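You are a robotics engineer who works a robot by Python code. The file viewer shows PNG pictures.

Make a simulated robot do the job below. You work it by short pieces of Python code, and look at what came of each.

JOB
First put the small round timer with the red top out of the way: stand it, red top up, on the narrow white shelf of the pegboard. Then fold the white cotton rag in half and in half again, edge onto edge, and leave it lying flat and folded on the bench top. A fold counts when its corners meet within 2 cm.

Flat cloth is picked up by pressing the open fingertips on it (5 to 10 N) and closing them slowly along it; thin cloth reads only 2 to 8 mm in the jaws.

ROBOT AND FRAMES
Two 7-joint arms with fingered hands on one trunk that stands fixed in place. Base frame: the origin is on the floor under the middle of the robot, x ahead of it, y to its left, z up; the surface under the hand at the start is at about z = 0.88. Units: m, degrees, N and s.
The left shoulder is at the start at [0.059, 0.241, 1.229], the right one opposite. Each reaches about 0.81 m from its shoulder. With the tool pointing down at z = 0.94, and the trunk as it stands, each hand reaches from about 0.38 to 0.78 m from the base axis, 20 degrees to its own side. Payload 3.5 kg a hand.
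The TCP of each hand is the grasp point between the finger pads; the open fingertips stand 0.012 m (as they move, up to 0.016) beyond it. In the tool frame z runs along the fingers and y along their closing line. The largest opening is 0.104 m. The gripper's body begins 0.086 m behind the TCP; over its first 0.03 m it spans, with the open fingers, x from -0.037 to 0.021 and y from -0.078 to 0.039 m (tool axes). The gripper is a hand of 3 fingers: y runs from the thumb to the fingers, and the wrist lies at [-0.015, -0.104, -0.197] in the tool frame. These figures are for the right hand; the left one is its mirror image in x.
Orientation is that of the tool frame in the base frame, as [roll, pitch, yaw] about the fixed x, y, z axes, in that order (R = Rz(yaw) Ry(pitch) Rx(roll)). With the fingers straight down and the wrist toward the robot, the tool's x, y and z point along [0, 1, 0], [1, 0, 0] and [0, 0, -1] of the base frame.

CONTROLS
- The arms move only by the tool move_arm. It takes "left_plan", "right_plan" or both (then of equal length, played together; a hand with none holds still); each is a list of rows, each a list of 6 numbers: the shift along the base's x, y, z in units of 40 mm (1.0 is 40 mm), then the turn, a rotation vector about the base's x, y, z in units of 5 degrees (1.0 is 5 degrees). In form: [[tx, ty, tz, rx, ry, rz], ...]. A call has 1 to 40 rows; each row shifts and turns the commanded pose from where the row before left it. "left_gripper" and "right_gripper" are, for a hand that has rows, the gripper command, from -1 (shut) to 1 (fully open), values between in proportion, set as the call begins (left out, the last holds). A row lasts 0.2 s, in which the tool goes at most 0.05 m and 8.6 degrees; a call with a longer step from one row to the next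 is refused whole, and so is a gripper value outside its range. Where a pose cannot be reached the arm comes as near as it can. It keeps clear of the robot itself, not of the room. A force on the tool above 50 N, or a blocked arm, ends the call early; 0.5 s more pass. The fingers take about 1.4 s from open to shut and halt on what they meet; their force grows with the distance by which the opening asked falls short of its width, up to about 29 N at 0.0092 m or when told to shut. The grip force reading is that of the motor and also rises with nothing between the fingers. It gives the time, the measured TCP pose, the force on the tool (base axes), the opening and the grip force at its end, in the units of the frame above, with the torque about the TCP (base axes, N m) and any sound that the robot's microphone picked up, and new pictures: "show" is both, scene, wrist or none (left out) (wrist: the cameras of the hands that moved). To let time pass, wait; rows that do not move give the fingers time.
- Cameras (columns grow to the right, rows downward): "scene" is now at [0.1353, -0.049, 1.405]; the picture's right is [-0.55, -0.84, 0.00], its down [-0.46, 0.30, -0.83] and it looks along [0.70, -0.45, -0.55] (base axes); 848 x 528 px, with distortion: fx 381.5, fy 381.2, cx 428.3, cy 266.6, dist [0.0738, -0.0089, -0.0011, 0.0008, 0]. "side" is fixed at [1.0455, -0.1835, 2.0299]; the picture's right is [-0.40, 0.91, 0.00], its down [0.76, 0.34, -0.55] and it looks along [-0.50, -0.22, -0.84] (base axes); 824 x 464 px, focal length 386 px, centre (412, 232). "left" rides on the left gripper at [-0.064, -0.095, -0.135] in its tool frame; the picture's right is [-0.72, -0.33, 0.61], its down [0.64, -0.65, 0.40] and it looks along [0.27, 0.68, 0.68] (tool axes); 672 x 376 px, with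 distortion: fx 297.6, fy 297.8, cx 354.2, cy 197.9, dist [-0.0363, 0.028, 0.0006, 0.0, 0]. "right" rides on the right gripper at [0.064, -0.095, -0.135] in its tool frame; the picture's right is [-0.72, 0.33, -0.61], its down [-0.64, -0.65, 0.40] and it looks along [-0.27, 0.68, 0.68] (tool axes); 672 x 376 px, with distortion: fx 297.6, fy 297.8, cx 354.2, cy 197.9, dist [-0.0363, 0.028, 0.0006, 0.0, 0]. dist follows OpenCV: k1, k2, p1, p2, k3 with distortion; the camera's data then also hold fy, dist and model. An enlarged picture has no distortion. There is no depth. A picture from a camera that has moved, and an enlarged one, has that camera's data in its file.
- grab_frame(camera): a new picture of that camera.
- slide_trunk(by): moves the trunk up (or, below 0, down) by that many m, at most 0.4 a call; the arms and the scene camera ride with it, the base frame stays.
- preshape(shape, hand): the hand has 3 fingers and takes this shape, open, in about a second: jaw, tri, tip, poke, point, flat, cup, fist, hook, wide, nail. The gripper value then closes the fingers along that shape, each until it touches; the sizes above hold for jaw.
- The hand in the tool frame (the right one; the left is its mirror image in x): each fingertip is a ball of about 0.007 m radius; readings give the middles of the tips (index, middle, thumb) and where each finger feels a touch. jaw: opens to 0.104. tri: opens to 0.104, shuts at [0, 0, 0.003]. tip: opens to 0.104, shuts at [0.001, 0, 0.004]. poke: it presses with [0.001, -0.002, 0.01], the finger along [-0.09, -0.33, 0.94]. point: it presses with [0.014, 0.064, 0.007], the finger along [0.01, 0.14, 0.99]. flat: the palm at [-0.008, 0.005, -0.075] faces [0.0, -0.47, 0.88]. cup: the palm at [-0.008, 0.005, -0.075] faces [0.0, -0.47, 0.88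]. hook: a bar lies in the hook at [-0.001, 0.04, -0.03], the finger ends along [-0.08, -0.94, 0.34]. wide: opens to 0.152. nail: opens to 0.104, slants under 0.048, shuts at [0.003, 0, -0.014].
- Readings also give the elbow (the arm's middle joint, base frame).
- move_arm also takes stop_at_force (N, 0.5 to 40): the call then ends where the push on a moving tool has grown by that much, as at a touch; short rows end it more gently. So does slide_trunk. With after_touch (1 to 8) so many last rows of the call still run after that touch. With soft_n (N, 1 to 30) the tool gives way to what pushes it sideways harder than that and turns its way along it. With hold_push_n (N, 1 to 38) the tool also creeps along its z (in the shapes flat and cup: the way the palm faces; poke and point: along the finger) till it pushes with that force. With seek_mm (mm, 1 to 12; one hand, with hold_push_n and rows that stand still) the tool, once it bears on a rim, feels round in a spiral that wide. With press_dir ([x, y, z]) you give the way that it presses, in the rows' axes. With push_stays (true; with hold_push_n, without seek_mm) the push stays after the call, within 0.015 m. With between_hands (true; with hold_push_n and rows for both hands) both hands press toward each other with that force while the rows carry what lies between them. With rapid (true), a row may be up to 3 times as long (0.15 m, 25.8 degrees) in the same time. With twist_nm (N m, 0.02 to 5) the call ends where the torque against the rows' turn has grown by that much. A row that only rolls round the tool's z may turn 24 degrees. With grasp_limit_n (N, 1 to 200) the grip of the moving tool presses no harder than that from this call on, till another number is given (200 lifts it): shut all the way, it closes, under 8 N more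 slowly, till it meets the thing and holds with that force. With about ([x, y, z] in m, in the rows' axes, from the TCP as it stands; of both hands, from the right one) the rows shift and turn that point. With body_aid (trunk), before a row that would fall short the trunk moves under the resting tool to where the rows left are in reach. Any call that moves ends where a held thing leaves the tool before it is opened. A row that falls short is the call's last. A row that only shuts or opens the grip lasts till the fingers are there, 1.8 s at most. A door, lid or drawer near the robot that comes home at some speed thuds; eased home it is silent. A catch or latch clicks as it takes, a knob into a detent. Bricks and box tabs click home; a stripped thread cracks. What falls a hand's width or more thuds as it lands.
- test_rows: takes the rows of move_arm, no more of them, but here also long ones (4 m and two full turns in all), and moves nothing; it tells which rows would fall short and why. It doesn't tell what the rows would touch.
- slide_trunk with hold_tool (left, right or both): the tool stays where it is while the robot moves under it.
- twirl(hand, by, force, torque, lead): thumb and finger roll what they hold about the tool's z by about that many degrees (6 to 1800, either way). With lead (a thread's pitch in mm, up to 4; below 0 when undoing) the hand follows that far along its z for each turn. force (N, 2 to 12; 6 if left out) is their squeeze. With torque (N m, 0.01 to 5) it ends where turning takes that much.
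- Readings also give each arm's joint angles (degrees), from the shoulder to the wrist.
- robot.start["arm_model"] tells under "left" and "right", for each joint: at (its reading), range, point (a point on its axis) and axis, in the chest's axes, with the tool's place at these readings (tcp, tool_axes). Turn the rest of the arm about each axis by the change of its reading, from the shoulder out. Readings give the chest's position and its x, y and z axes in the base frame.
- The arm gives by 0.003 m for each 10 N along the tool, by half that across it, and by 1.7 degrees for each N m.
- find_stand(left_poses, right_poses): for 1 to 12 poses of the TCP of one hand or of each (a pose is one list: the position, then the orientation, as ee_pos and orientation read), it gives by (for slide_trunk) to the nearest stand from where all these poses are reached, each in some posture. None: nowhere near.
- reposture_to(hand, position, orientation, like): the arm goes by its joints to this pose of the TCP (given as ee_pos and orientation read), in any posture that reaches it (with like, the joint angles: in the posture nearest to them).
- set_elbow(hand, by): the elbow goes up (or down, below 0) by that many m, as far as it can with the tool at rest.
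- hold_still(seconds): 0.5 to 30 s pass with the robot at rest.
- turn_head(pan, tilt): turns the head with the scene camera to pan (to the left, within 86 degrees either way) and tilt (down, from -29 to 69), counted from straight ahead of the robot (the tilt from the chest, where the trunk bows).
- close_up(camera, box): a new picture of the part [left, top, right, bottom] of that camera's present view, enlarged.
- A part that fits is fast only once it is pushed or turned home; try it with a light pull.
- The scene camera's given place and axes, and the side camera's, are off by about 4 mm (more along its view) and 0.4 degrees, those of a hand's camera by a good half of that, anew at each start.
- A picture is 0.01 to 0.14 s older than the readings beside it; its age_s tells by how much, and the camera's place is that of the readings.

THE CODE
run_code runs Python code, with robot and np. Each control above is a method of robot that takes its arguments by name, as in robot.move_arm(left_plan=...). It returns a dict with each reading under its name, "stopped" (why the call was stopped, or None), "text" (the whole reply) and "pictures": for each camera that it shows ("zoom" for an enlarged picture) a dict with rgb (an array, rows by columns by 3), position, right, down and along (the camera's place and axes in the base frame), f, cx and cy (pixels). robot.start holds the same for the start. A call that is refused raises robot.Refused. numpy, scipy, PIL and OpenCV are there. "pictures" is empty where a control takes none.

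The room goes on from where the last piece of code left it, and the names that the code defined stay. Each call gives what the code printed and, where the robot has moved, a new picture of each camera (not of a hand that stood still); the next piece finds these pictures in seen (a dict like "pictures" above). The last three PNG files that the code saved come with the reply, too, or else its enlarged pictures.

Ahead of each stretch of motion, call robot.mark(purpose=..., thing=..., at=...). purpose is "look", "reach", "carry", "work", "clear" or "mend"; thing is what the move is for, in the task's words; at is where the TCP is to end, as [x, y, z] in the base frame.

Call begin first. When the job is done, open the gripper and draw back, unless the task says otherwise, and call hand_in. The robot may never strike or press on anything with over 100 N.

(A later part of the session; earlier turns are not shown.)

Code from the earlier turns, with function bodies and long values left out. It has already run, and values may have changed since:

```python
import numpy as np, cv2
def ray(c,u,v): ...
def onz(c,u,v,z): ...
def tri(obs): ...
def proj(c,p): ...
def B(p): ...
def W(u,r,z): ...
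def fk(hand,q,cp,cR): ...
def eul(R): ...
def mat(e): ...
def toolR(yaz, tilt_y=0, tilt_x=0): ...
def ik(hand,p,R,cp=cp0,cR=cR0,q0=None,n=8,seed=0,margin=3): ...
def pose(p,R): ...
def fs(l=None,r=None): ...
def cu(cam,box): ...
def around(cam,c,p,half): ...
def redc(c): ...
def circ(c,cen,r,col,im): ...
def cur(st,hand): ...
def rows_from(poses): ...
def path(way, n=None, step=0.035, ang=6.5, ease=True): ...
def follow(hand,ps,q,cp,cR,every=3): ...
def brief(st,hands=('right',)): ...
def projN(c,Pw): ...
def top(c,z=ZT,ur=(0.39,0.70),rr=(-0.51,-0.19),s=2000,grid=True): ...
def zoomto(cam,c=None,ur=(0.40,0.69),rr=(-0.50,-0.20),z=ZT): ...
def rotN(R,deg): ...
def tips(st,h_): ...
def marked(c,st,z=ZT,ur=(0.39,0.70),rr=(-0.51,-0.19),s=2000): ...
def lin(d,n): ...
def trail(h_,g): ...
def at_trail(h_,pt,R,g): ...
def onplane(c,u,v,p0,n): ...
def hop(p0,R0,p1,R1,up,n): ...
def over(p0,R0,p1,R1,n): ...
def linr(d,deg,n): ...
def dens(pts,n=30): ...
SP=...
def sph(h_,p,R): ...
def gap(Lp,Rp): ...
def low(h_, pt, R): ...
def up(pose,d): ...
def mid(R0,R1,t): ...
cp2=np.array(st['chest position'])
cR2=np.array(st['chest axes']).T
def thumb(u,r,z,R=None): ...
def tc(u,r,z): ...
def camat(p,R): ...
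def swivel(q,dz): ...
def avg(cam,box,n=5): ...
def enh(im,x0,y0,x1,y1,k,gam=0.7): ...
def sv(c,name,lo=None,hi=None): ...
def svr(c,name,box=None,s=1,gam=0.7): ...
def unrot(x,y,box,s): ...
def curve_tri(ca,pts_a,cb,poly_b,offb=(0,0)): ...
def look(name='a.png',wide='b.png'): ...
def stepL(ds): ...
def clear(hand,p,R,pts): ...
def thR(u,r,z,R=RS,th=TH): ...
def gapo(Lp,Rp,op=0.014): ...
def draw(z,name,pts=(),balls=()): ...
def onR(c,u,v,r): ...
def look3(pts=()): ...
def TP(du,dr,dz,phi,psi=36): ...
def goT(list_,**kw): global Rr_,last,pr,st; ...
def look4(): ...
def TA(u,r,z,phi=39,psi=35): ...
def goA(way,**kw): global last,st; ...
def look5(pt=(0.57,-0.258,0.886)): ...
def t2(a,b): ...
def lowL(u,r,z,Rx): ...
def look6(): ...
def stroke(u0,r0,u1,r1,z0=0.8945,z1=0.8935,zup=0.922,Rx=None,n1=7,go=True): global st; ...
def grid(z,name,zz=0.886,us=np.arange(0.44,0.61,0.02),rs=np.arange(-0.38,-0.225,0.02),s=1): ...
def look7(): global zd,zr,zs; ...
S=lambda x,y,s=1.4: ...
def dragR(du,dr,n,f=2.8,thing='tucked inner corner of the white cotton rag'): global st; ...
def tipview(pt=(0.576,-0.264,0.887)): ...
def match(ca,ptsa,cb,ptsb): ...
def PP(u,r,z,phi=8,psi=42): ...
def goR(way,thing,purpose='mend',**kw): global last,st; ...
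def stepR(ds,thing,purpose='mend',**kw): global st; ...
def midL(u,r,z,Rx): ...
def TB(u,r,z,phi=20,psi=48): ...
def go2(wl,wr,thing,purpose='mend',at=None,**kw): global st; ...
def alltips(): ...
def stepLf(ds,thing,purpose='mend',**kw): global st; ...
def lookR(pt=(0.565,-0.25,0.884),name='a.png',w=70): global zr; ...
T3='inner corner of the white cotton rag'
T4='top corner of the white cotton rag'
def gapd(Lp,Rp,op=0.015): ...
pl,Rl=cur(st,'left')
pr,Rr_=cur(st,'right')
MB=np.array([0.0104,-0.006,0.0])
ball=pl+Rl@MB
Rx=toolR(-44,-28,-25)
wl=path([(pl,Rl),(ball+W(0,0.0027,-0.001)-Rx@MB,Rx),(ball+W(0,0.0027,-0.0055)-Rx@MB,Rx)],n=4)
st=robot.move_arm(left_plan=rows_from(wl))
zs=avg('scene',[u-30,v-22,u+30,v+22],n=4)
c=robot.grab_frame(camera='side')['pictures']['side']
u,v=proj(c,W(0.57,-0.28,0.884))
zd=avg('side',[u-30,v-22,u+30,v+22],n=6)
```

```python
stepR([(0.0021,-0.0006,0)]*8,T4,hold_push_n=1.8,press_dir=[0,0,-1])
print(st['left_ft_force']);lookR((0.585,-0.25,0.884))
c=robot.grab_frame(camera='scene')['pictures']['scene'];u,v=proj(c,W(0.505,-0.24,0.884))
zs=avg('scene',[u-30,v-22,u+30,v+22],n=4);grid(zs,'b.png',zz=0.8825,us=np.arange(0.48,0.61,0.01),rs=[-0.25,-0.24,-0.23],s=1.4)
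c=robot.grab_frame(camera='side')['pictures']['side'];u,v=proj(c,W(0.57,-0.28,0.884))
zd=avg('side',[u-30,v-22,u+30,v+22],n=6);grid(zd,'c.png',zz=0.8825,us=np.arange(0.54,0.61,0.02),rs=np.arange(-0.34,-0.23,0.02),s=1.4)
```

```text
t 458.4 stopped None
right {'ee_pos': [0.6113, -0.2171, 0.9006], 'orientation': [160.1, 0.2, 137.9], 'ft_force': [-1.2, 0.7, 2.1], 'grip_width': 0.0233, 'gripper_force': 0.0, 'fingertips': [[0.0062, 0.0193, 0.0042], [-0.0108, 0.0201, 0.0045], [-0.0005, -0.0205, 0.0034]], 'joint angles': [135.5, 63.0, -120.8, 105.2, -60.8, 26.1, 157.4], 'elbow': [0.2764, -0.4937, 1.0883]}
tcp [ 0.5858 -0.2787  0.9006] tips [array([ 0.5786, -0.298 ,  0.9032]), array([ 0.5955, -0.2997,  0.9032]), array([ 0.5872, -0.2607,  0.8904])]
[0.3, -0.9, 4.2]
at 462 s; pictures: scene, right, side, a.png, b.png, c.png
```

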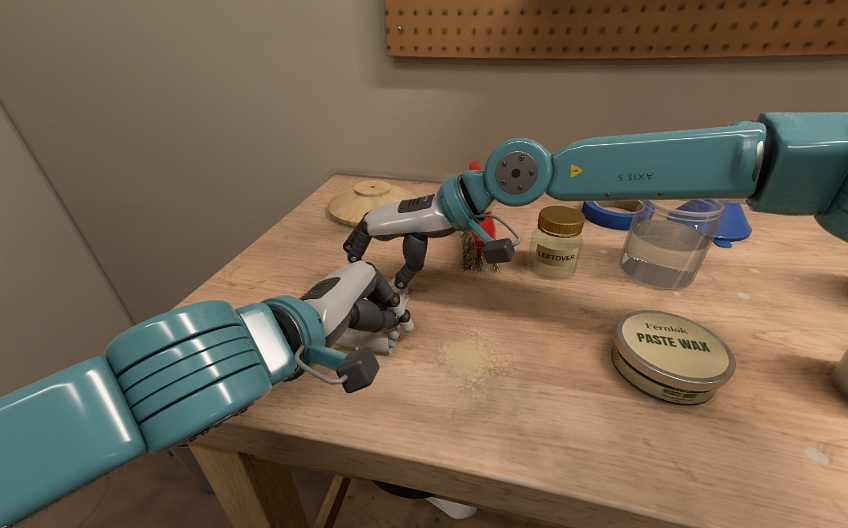

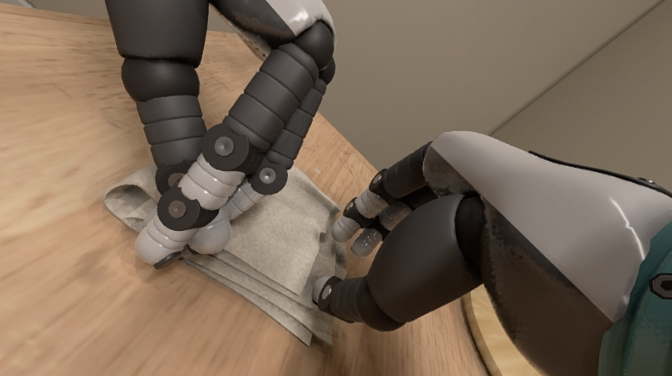

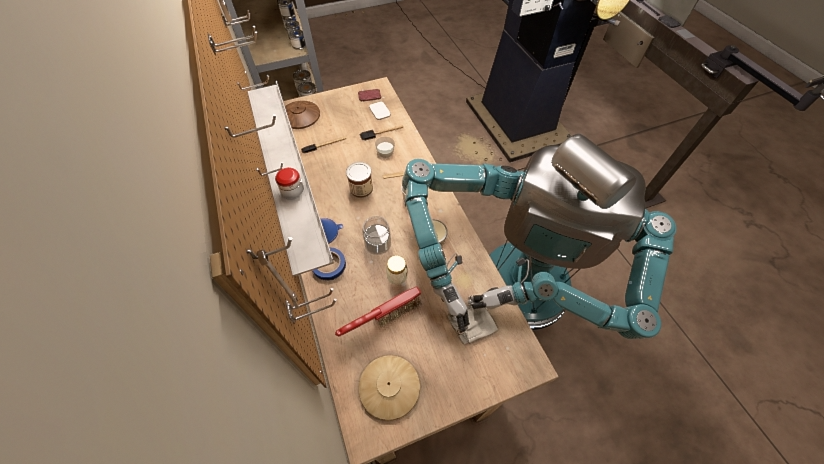

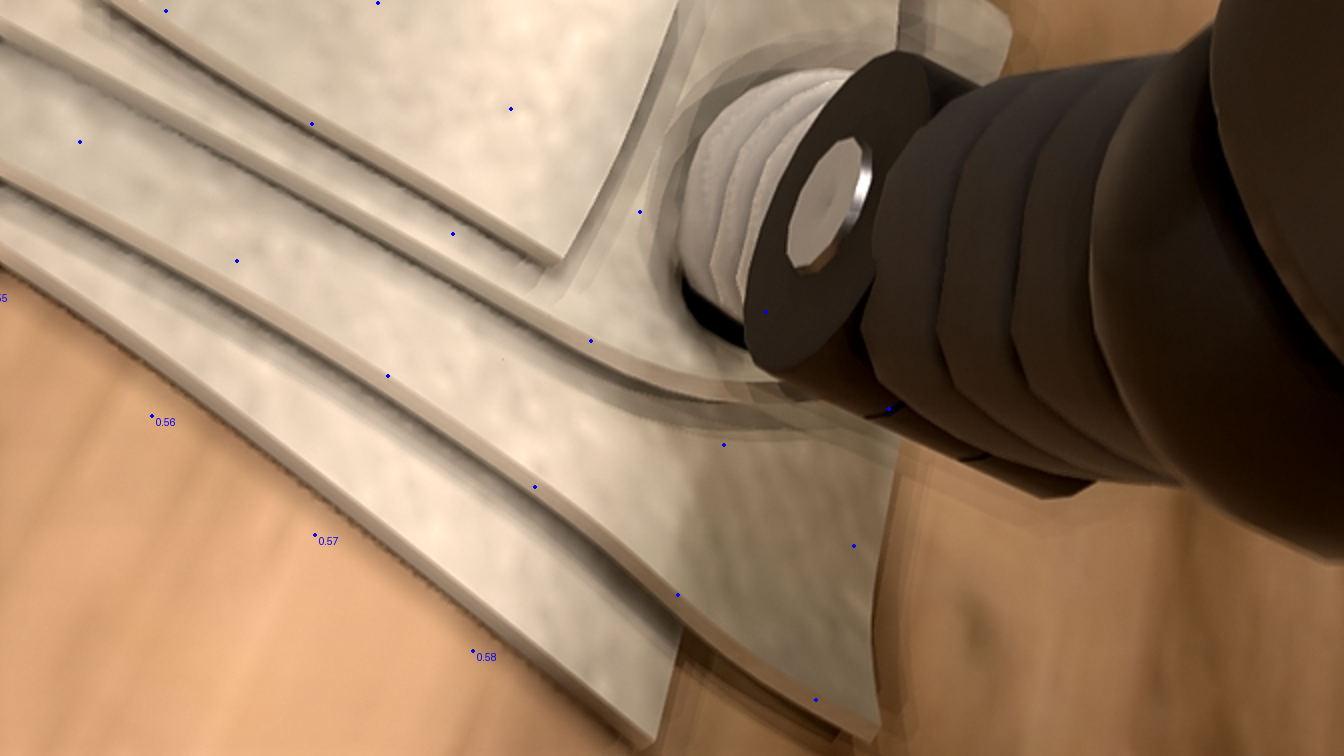

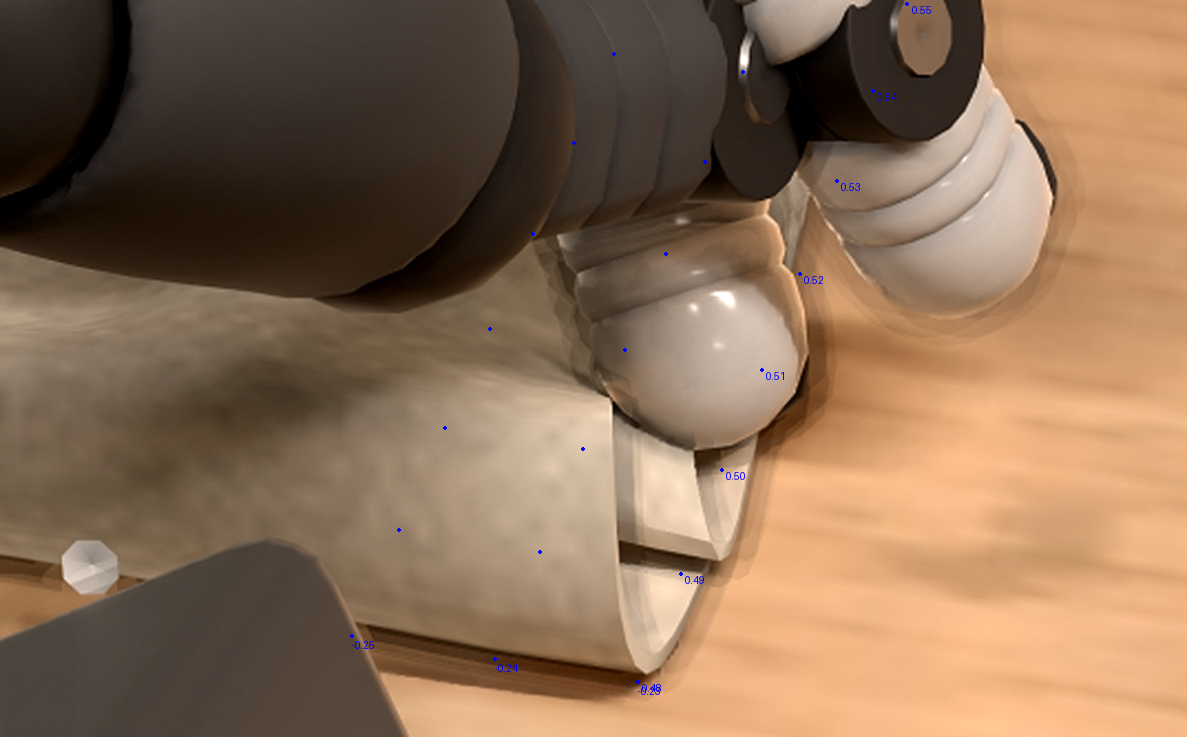

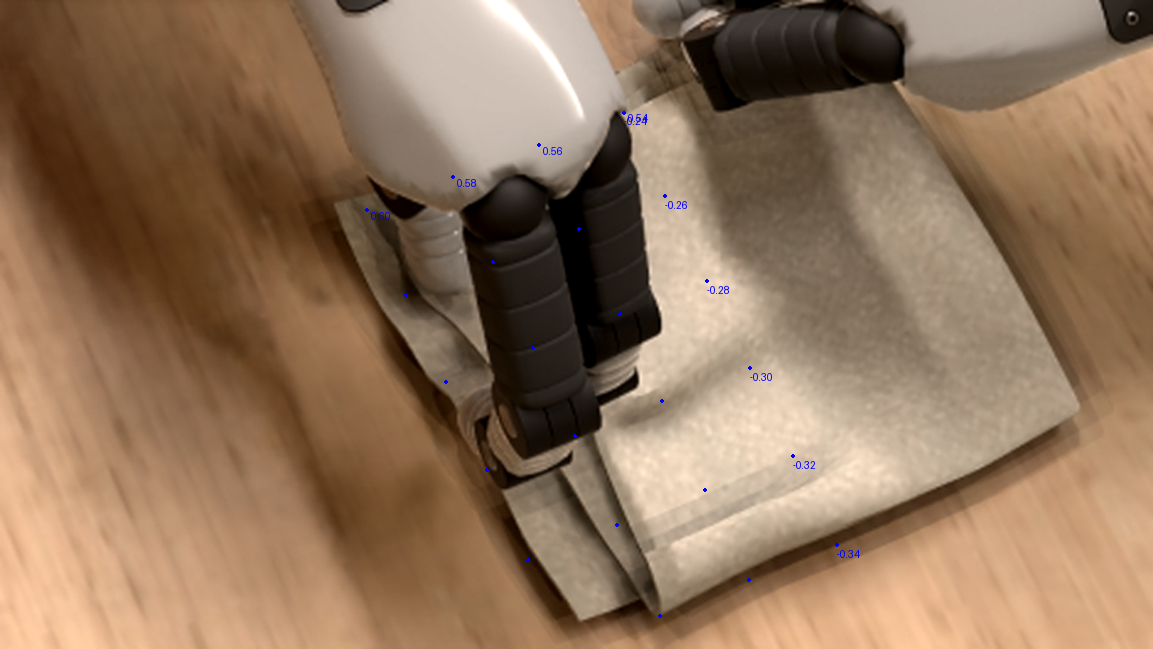

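```python
pl,Rl=cur(st,'left');pr,Rr_=cur(st,'right');ball=pl+Rl@MB
def mL(u,r,z,Rx): return (W(u,r,z)-Rx@MB,Rx)
def thp(op): return np.array([0,-0.0073-op/2,0.0033])
def TC(u,r,z,op=0.012,phi=24,psi=48):
    R_=toolR(psi,0,-phi);return (W(u,r,z)-R_@thp(op),R_)
for Rx,nm in [(toolR(-44,-25,-12),'a'),(toolR(-44,-25,-20),'b'),(toolR(-30,-25,-20),'c'),(toolR(-30,-30,-15),'d')]:
    Lp=mL(0.588,-0.331,0.8895,Rx);print(nm,gapd(Lp,TC(0.587,-0.259,0.891),0.009),gapd(Lp,TC(0.568,-0.256,0.893),0.009),[B(x) for x in sph('left',*Lp)[[0,7,13,14]]])
    wl=path([(pl,Rl),mL(0.51,-0.28,0.93,Rl),Lp],n=6);o=follow('left',wl,st['left_joint angles'],cp2,cR2,every=10)
o=follow('right',path([(pr,Rr_),TC(0.587,-0.259,0.891),TC(0.568,-0.256,0.893)],n=6),st['right_joint angles'],cp2,cR2,every=3)
print('lowL',B(onz(zd,581/1.4,620/1.4,0.883)),'topL',B(onz(zd,657/1.4,615/1.4,0.889)))
```

```text
a (0.0158, (1, 7)) (0.0233, (13, 7)) [array([ 0.5982, -0.315 ,  0.896 ]), array([ 0.6108, -0.3401,  0.9044]), array([ 0.5719, -0.325 ,  0.9019]), array([ 0.5543, -0.3331,  0.9198])]
0 0.0 [ 95.   7. -80. 101.  37. -48.  78.] elb [0.426 0.251 0.963] wr [ 0.446 -0.025  1.01 ]
6 0.0 [102.  -6. -73.  52.  83. -47.  20.] elb [0.426 0.18  1.002] wr [ 0.605 -0.031  1.044]
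b (0.0154, (1, 7)) (0.0234, (14, 1)) [array([ 0.5982, -0.3156,  0.8972]), array([ 0.6082, -0.3413,  0.9071]), array([ 0.5709, -0.324 ,  0.8998]), array([ 0.5507, -0.3309,  0.9153])]
0 0.0 [ 95.   7. -80. 101.  37. -48.  78.] elb [0.426 0.251 0.963] wr [ 0.446 -0.025  1.01 ]
6 0.0 [101.  -0. -78.  64.  74. -37.  34.] elb [0.43  0.211 0.994] wr [ 0.582 -0.021  1.025]
c (0.0175, (13, 1)) (0.0145, (14, 1)) [array([ 0.6016, -0.3185,  0.8972]), array([ 0.6051, -0.3459,  0.9071]), array([ 0.5731, -0.3201,  0.8998]), array([ 0.5518, -0.3219,  0.9153])]
0 0.0 [ 95.   7. -80. 101.  37. -48.  78.] elb [0.426 0.251 0.963] wr [ 0.446 -0.025  1.01 ]
6 0.0 [102.  -0. -81.  72.  48. -44.  68.] elb [0.43  0.211 0.995] wr [ 0.545 -0.043  1.025]
d (0.0179, (13, 1)) (0.0179, (14, 1)) [array([ 0.6016, -0.3188,  0.8978]), array([ 0.6065, -0.3469,  0.9046]), array([ 0.5732, -0.3218,  0.9016]), array([ 0.5529, -0.3262,  0.9179])]
0 0.0 [ 95.   7. -80. 101.  37. -48.  78.] elb [0.426 0.251 0.963] wr [ 0.446 -0.025  1.01 ]
6 0.0 [102.  -1. -79.  67.  61. -43.  59.] elb [0.43  0.208 0.997] wr [ 0.567 -0.034  1.03 ]
0 0.0 [ 136.   63. -121.  105.  -61.   26.  158.] elb [ 0.276 -0.498  1.086] wr [ 0.511 -0.35   1.051]
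3 0.0 [ 133.   67. -119.  107.  -58.   24.  153.] elb [ 0.262 -0.508  1.071] wr [ 0.5   -0.364  1.038]
6 0.0 [ 137.   68. -122.  112.  -64.   22.  160.] elb [ 0.255 -0.511  1.076] wr [ 0.484 -0.353  1.039]
lowL [ 0.5954 -0.3352  0.883 ] topL [ 0.5821 -0.3412  0.889 ]
at 462 s; pictures: none, as the robot has not moved
```

```python
RF=toolR(-44,-25,-14)
bl=B(ball)
wl=path([(pl,Rl),mL(bl[0],bl[1]+0.001,0.903,Rl),mL(0.503,-0.27,0.925,Rl),mL(0.525,-0.335,0.93,mid(Rl,RF,0.6)),mL(0.578,-0.336,0.918,RF),mL(0.588,-0.329,0.899,RF)],n=13)
wr=path([(pr,Rr_),(pr+W(0,0,0.007),Rr_),TC(0.586,-0.2605,0.899)],n=5);wr=wr+[wr[-1]]*8
print([gapd(a,b,0.012)[0] for a,b in zip(wl,wr)])
robot.mark(purpose='mend',thing='lower layers of the white cotton rag (hold them)',at=[float(x) for x in wl[-1][0]])
st=robot.move_arm(left_plan=rows_from(wl),right_plan=rows_from(wr),right_gripper=-0.77);brief(st,('left','right'));alltips()
def lookS(pt,name='b.png',w=45,h=30,s=1.5):
    global zs
    c=robot.grab_frame(camera='scene')['pictures']['scene'];u,v=proj(c,W(*pt))
    zs=avg('scene',[u-w,v-h,u+w,v+h],n=4);grid(zs,name,zz=0.8825,us=np.arange(0.56,0.615,0.01),rs=np.arange(-0.34,-0.225,0.02),s=s)
def lookD(pt=(0.58,-0.285,0.884),name='c.png',w=30,h=20):
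    global zd
    c=robot.grab_frame(camera='side')['pictures']['side'];u,v=proj(c,W(*pt))
    zd=avg('side',[u-w,v-h,u+w,v+h],n=6);grid(zd,name,zz=0.8825,us=np.arange(0.56,0.615,0.01),rs=np.arange(-0.34,-0.225,0.02),s=1.4)
lookS((0.58,-0.285,0.884),w=70,h=35,s=1.6);lookD()
c=robot.grab_frame(camera='right')['pictures']['right'];u,v=proj(c,W(0.587,-0.31,0.884))
zr=avg('right',[u-70,v-40,u+70,v+40],n=4);grid(zr,'a.png',zz=0.8825,us=np.arange(0.56,0.615,0.01),rs=np.arange(-0.34,-0.265,0.02),s=2)
```

```text
[0.0354, 0.0347, 0.0328, 0.0322, 0.0299, 0.0269, 0.0252, 0.0239, 0.0245, 0.0206, 0.0134, 0.0095, 0.0101, 0.0108]
t 465.5 stopped None
left {'ee_pos': [0.6478, -0.1933, 0.9019], 'orientation': [166.0, 25.0, 46.4], 'ft_force': [0.1, 0.3, 0.2], 'grip_width': 0.0, 'gripper_force': 8.0, 'fingertips': [[-0.0057, 0.0017, 0.0046], [0.0104, -0.0073, -0.0008], [0.0013, 0.0118, -0.0024]], 'joint angles': [106.7, -3.8, -83.5, 54.8, 90.8, -39.7, 24.5], 'elbow': [0.4281, 0.1905, 1.0246]}
right {'ee_pos': [0.6057, -0.2233, 0.9077], 'orientation': [156.0, 0.0, 138.0], 'ft_force': [-0.2, -0.1, 0.1], 'grip_width': 0.0111, 'gripper_force': 0.0, 'fingertips': [[0.0054, 0.0121, 0.0038], [-0.011, 0.0125, 0.0037], [0.0001, -0.0143, 0.0034]], 'joint angles': [133.4, 67.1, -118.5, 107.2, -58.5, 24.1, 153.1], 'elbow': [0.2616, -0.5058, 1.0777]}
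left [array([ 0.5977, -0.3146,  0.9006]), array([ 0.5873, -0.3302,  0.8966]), array([ 0.6055, -0.325 ,  0.906 ])]
right [array([ 0.5801, -0.2827,  0.9092]), array([ 0.5965, -0.2839,  0.9094]), array([ 0.5867, -0.2587,  0.8988])]
at 469 s; pictures: scene, right, left, side, b.png, c.png, a.png
```

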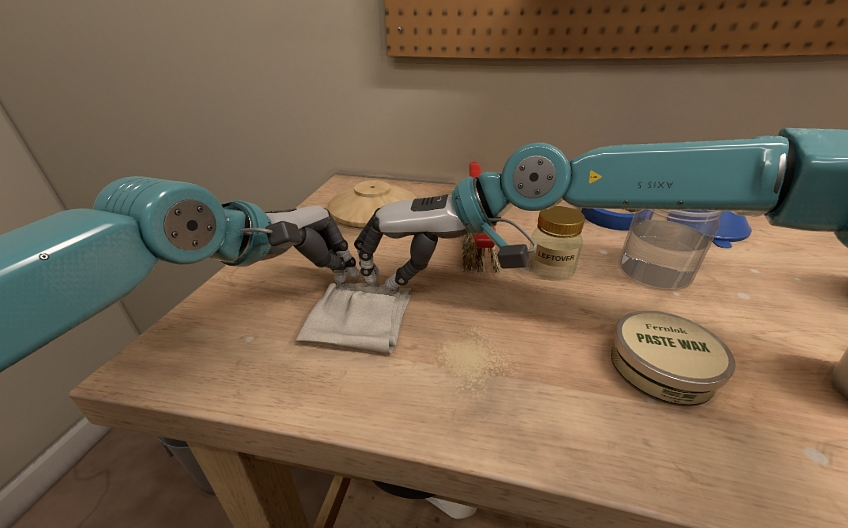

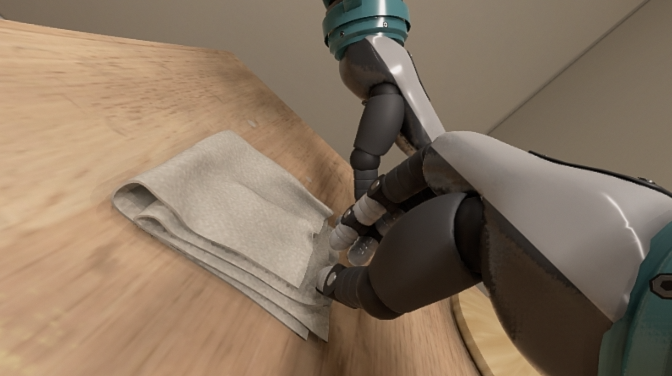

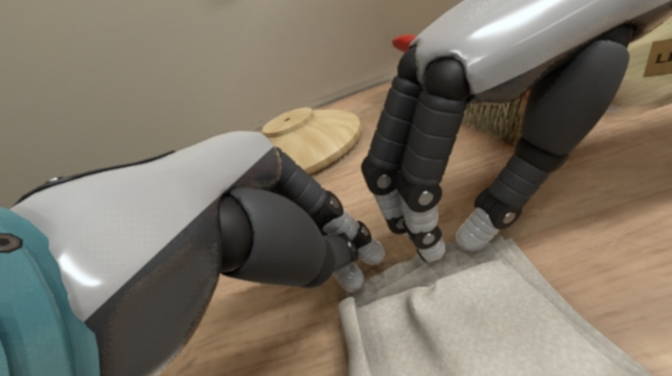

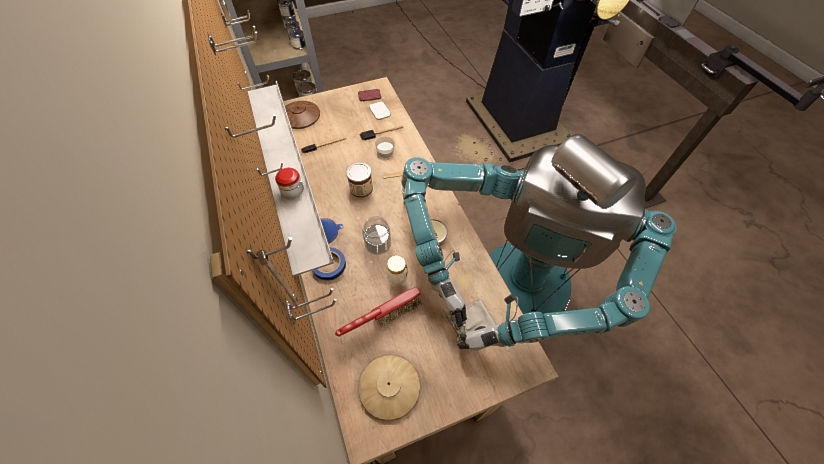

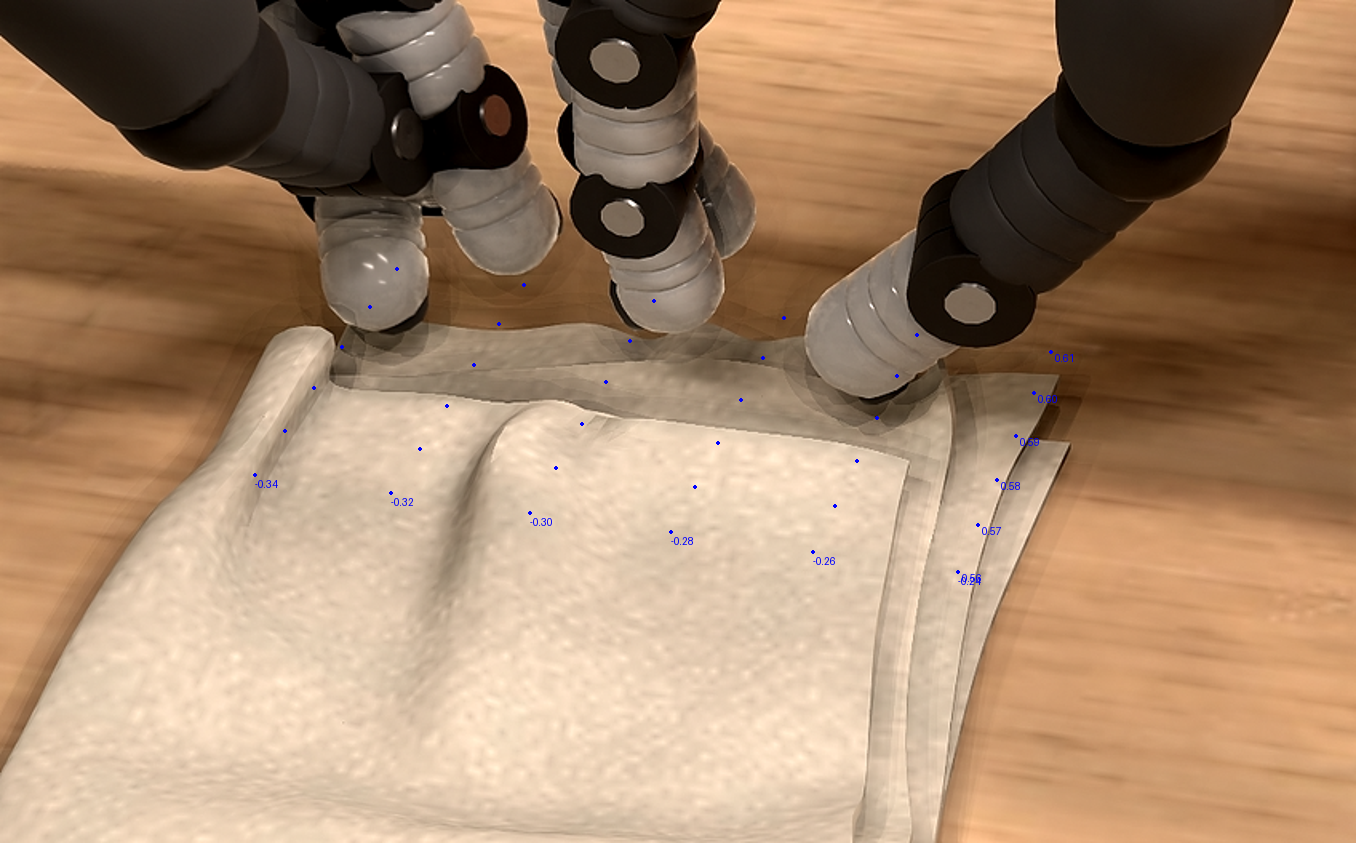

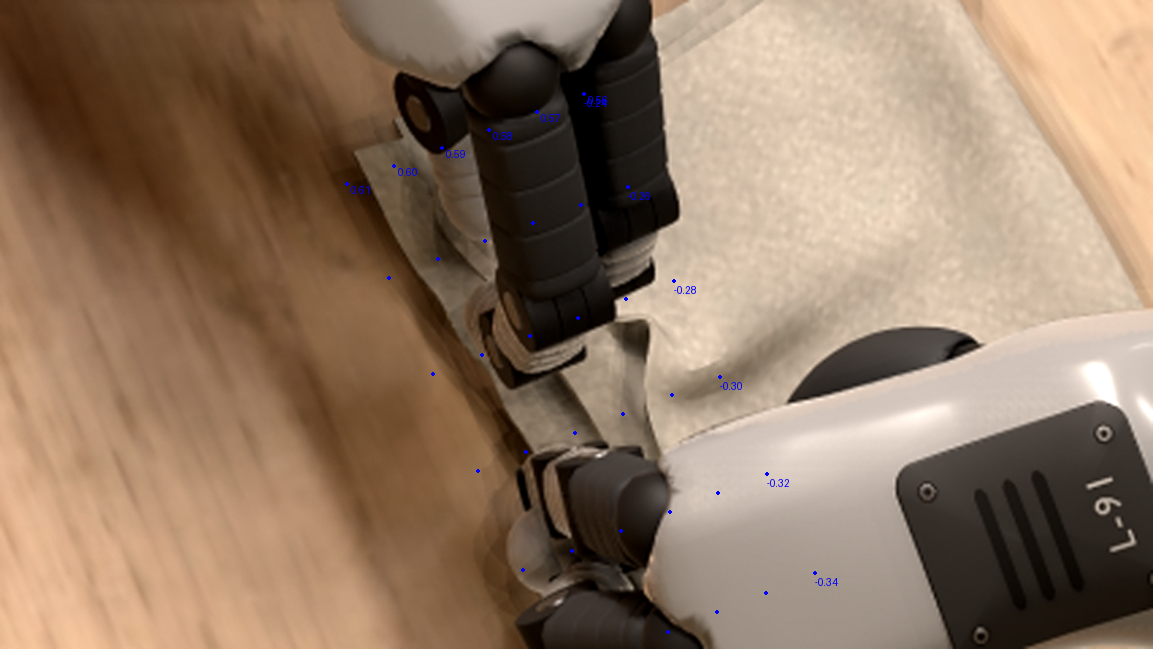

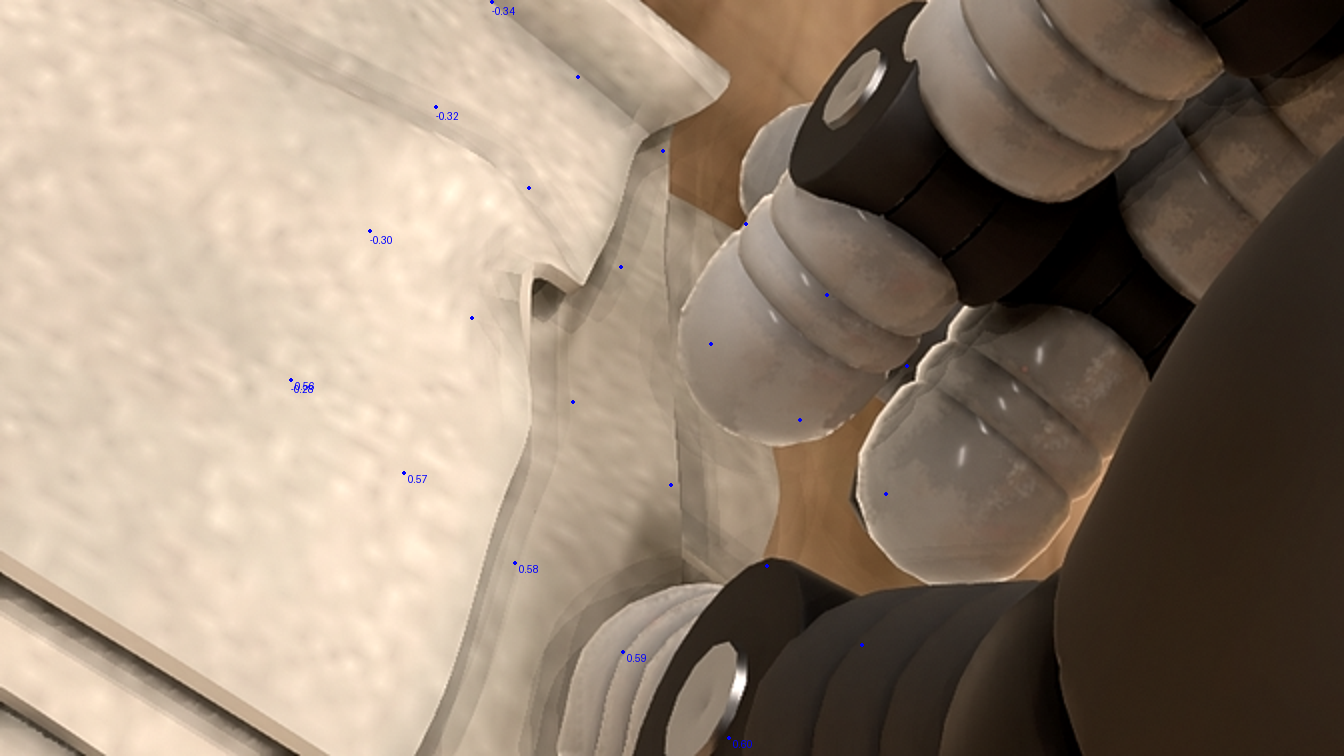

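```python
print(B(onz(zs,375/1.6,278/1.6,0.895)),B(onz(zs,862/1.6,343/1.6,0.897)))
TP_='lower layers of the white cotton rag (hold them)'
stepLf([(0.0015,0.001,-0.003),(0.0005,0,-0.003)],TP_)
stepLf([(0,0,0)]*5,TP_,hold_push_n=5,press_dir=[0,0,-1],push_stays=True)
stepR([(-0.0005,-0.0005,-0.004),(0,0,-0.003)],T3)
stepR([(0,0,0)]*3+[(0.0002,0.0017,0)]*4,T3,hold_push_n=2.8,press_dir=[0,0,-1])
print(st['left_ft_force']);lookS((0.58,-0.285,0.884),w=70,h=35,s=1.6);lookR((0.585,-0.25,0.884))
```

```text
[ 0.5909 -0.3337  0.895 ] [ 0.5877 -0.2608  0.897 ]
t 470.1 stopped None
left {'ee_pos': [0.6481, -0.1959, 0.8967], 'orientation': [166.0, 25.0, 46.4], 'ft_force': [-0.8, 0.6, 0.4], 'grip_width': 0.0, 'gripper_force': 7.9, 'fingertips': [[-0.0077, 0.0004, 0.0043], [0.0099, -0.0074, 0.0007], [0.0017, 0.0118, -0.0024]], 'joint angles': [106.1, -4.3, -83.7, 54.4, 90.3, -39.2, 24.5], 'elbow': [0.425, 0.1885, 1.0231]}
left [array([ 0.5984, -0.3111,  0.8963]), array([ 0.5896, -0.3275,  0.8903]), array([ 0.6076, -0.3237,  0.9007])]
right [array([ 0.5802, -0.2828,  0.9092]), array([ 0.5966, -0.284 ,  0.9094]), array([ 0.5868, -0.2588,  0.8988])]
t 471.3 stopped None
left {'ee_pos': [0.6476, -0.1957, 0.8973], 'orientation': [165.9, 25.2, 46.4], 'ft_force': [-0.6, 0.2, 5.6], 'mean force': [0.48, 0.11, 3.59], 'grip_width': 0.0, 'gripper_force': 8.3, 'fingertips': [[-0.0084, 0.0026, 0.0049], [0.0099, -0.0074, 0.0007], [0.0013, 0.0121, -0.0008]], 'joint angles': [105.9, -4.3, -83.6, 54.4, 90.1, -39.0, 24.4], 'elbow': [0.429, 0.1911, 1.022]}
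left [array([ 0.6002, -0.3103,  0.8971]), array([ 0.5891, -0.3273,  0.8908]), array([ 0.6078, -0.3226,  0.9001])]
right [array([ 0.58  , -0.2826,  0.9092]), array([ 0.5964, -0.2837,  0.9094]), array([ 0.5866, -0.2586,  0.8988])]
t 472.1 stopped None
right {'ee_pos': [0.6058, -0.2209, 0.9016], 'orientation': [156.0, 0.0, 138.0], 'ft_force': [0.1, 0.2, -0.3], 'grip_width': 0.0111, 'gripper_force': 0.1, 'fingertips': [[0.0054, 0.0121, 0.0038], [-0.011, 0.0125, 0.0037], [0.0001, -0.0143, 0.0034]], 'joint angles': [132.6, 66.9, -118.7, 107.3, -58.7, 23.1, 152.8], 'elbow': [0.2631, -0.5073, 1.074]}
tcp [ 0.5846 -0.2722  0.9016] tips [array([ 0.5785, -0.2845,  0.9031]), array([ 0.5949, -0.2856,  0.9033]), array([ 0.5851, -0.2605,  0.8927])]
t 474.0 stopped None
right {'ee_pos': [0.6018, -0.2276, 0.8998], 'orientation': [156.0, 0.0, 138.0], 'ft_force': [0.9, 0.7, 2.4], 'grip_width': 0.0134, 'gripper_force': 0.1, 'fingertips': [[0.0054, 0.0121, 0.0038], [-0.011, 0.0125, 0.0037], [-0.0011, -0.013, 0.0019]], 'joint angles': [132.3, 68.3, -118.6, 108.0, -58.7, 23.4, 151.9], 'elbow': [0.2587, -0.5109, 1.0712]}
tcp [ 0.5865 -0.2646  0.8998] tips [array([ 0.5804, -0.2769,  0.9013]), array([ 0.5968, -0.2781,  0.9015]), array([ 0.5882, -0.2536,  0.8928])]
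[-0.7, -0.7, 4.8]
at 476 s; pictures: scene, right, left, side, b.png, a.png
```

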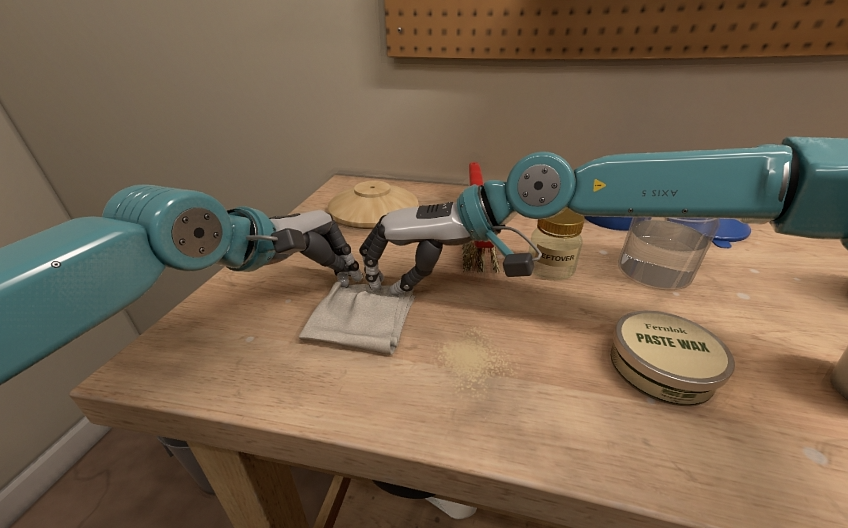

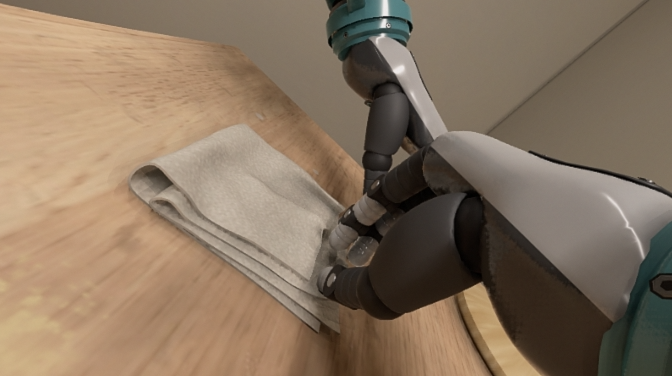

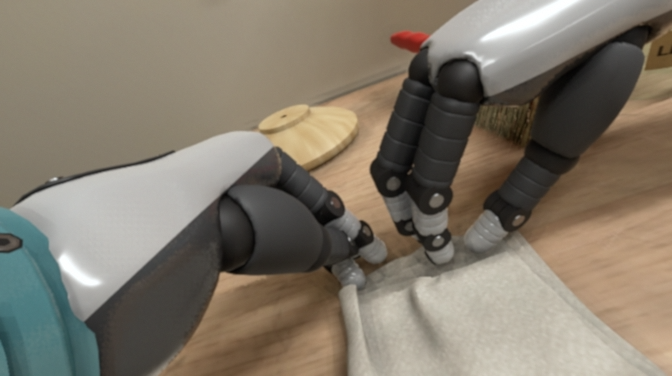

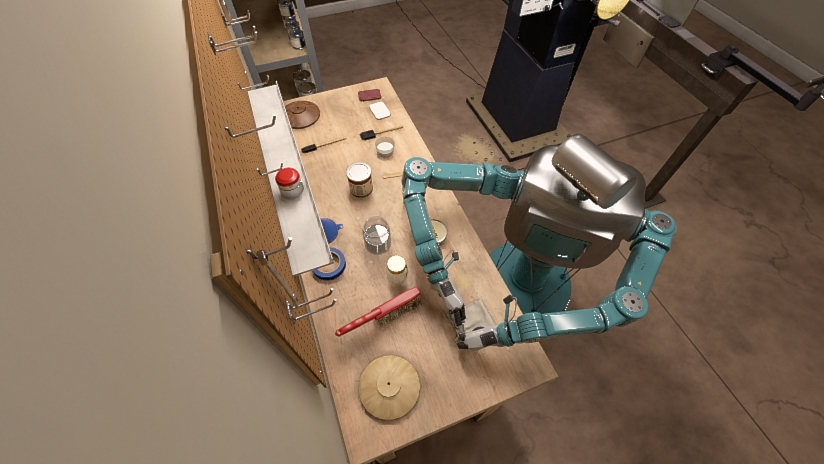

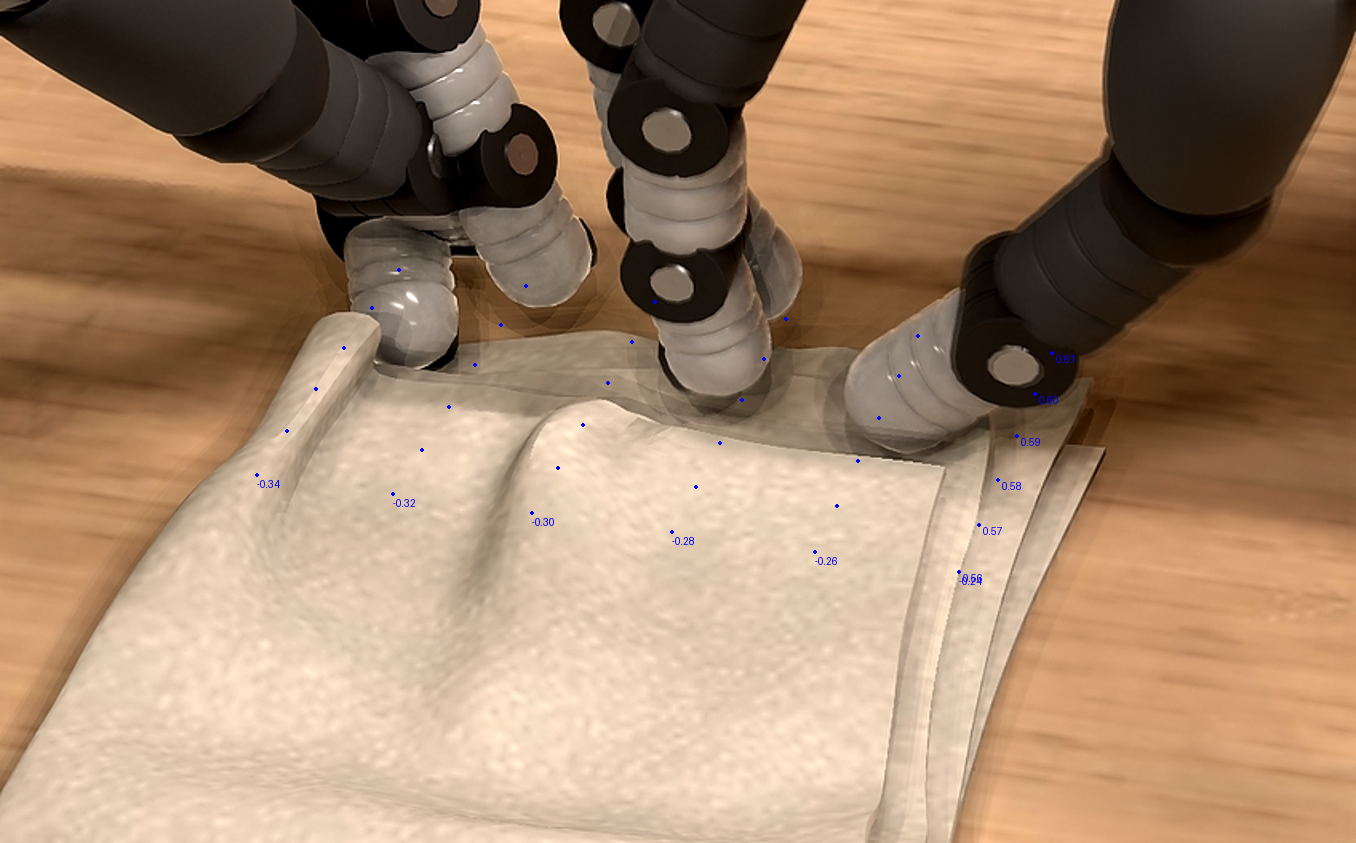

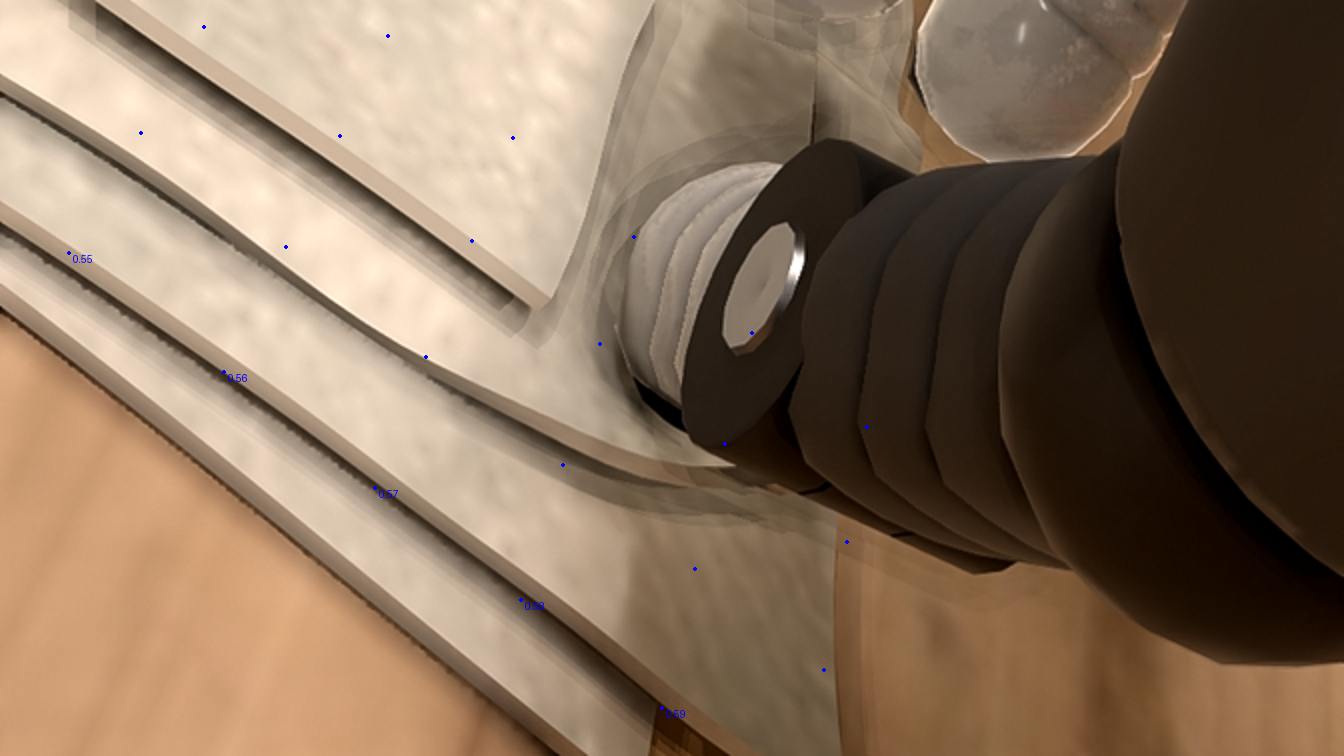

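```python
stepR([(0.0001,0.0015,0)]*4,T3,hold_push_n=2.8,press_dir=[0,0,-1])
print(st['left_ft_force']);alltips();lookS((0.58,-0.285,0.884),w=70,h=35,s=1.6);lookR((0.585,-0.24,0.884))
```

```text
t 477.5 stopped None
right {'ee_pos': [0.5971, -0.2308, 0.8997], 'orientation': [156.0, 0.0, 138.0], 'ft_force': [1.6, 1.9, 2.4], 'grip_width': 0.0125, 'gripper_force': 0.2, 'fingertips': [[0.0054, 0.0121, 0.0038], [-0.011, 0.0125, 0.0037], [-0.0002, -0.0142, 0.0026]], 'joint angles': [132.5, 69.4, -118.4, 108.6, -58.6, 24.1, 151.6], 'elbow': [0.2503, -0.5143, 1.072]}
tcp [ 0.5854 -0.259   0.8997] tips [array([ 0.5794, -0.2713,  0.9012]), array([ 0.5957, -0.2725,  0.9014]), array([ 0.5862, -0.2471,  0.8915])]
[0.7, -0.9, 5.5]
left [array([ 0.6001, -0.31  ,  0.8971]), array([ 0.589 , -0.327 ,  0.8909]), array([ 0.6076, -0.3223,  0.9001])]
right [array([ 0.5794, -0.2713,  0.9012]), array([ 0.5957, -0.2725,  0.9014]), array([ 0.5862, -0.2471,  0.8915])]
at 480 s; pictures: scene, right, side, b.png, a.png
```

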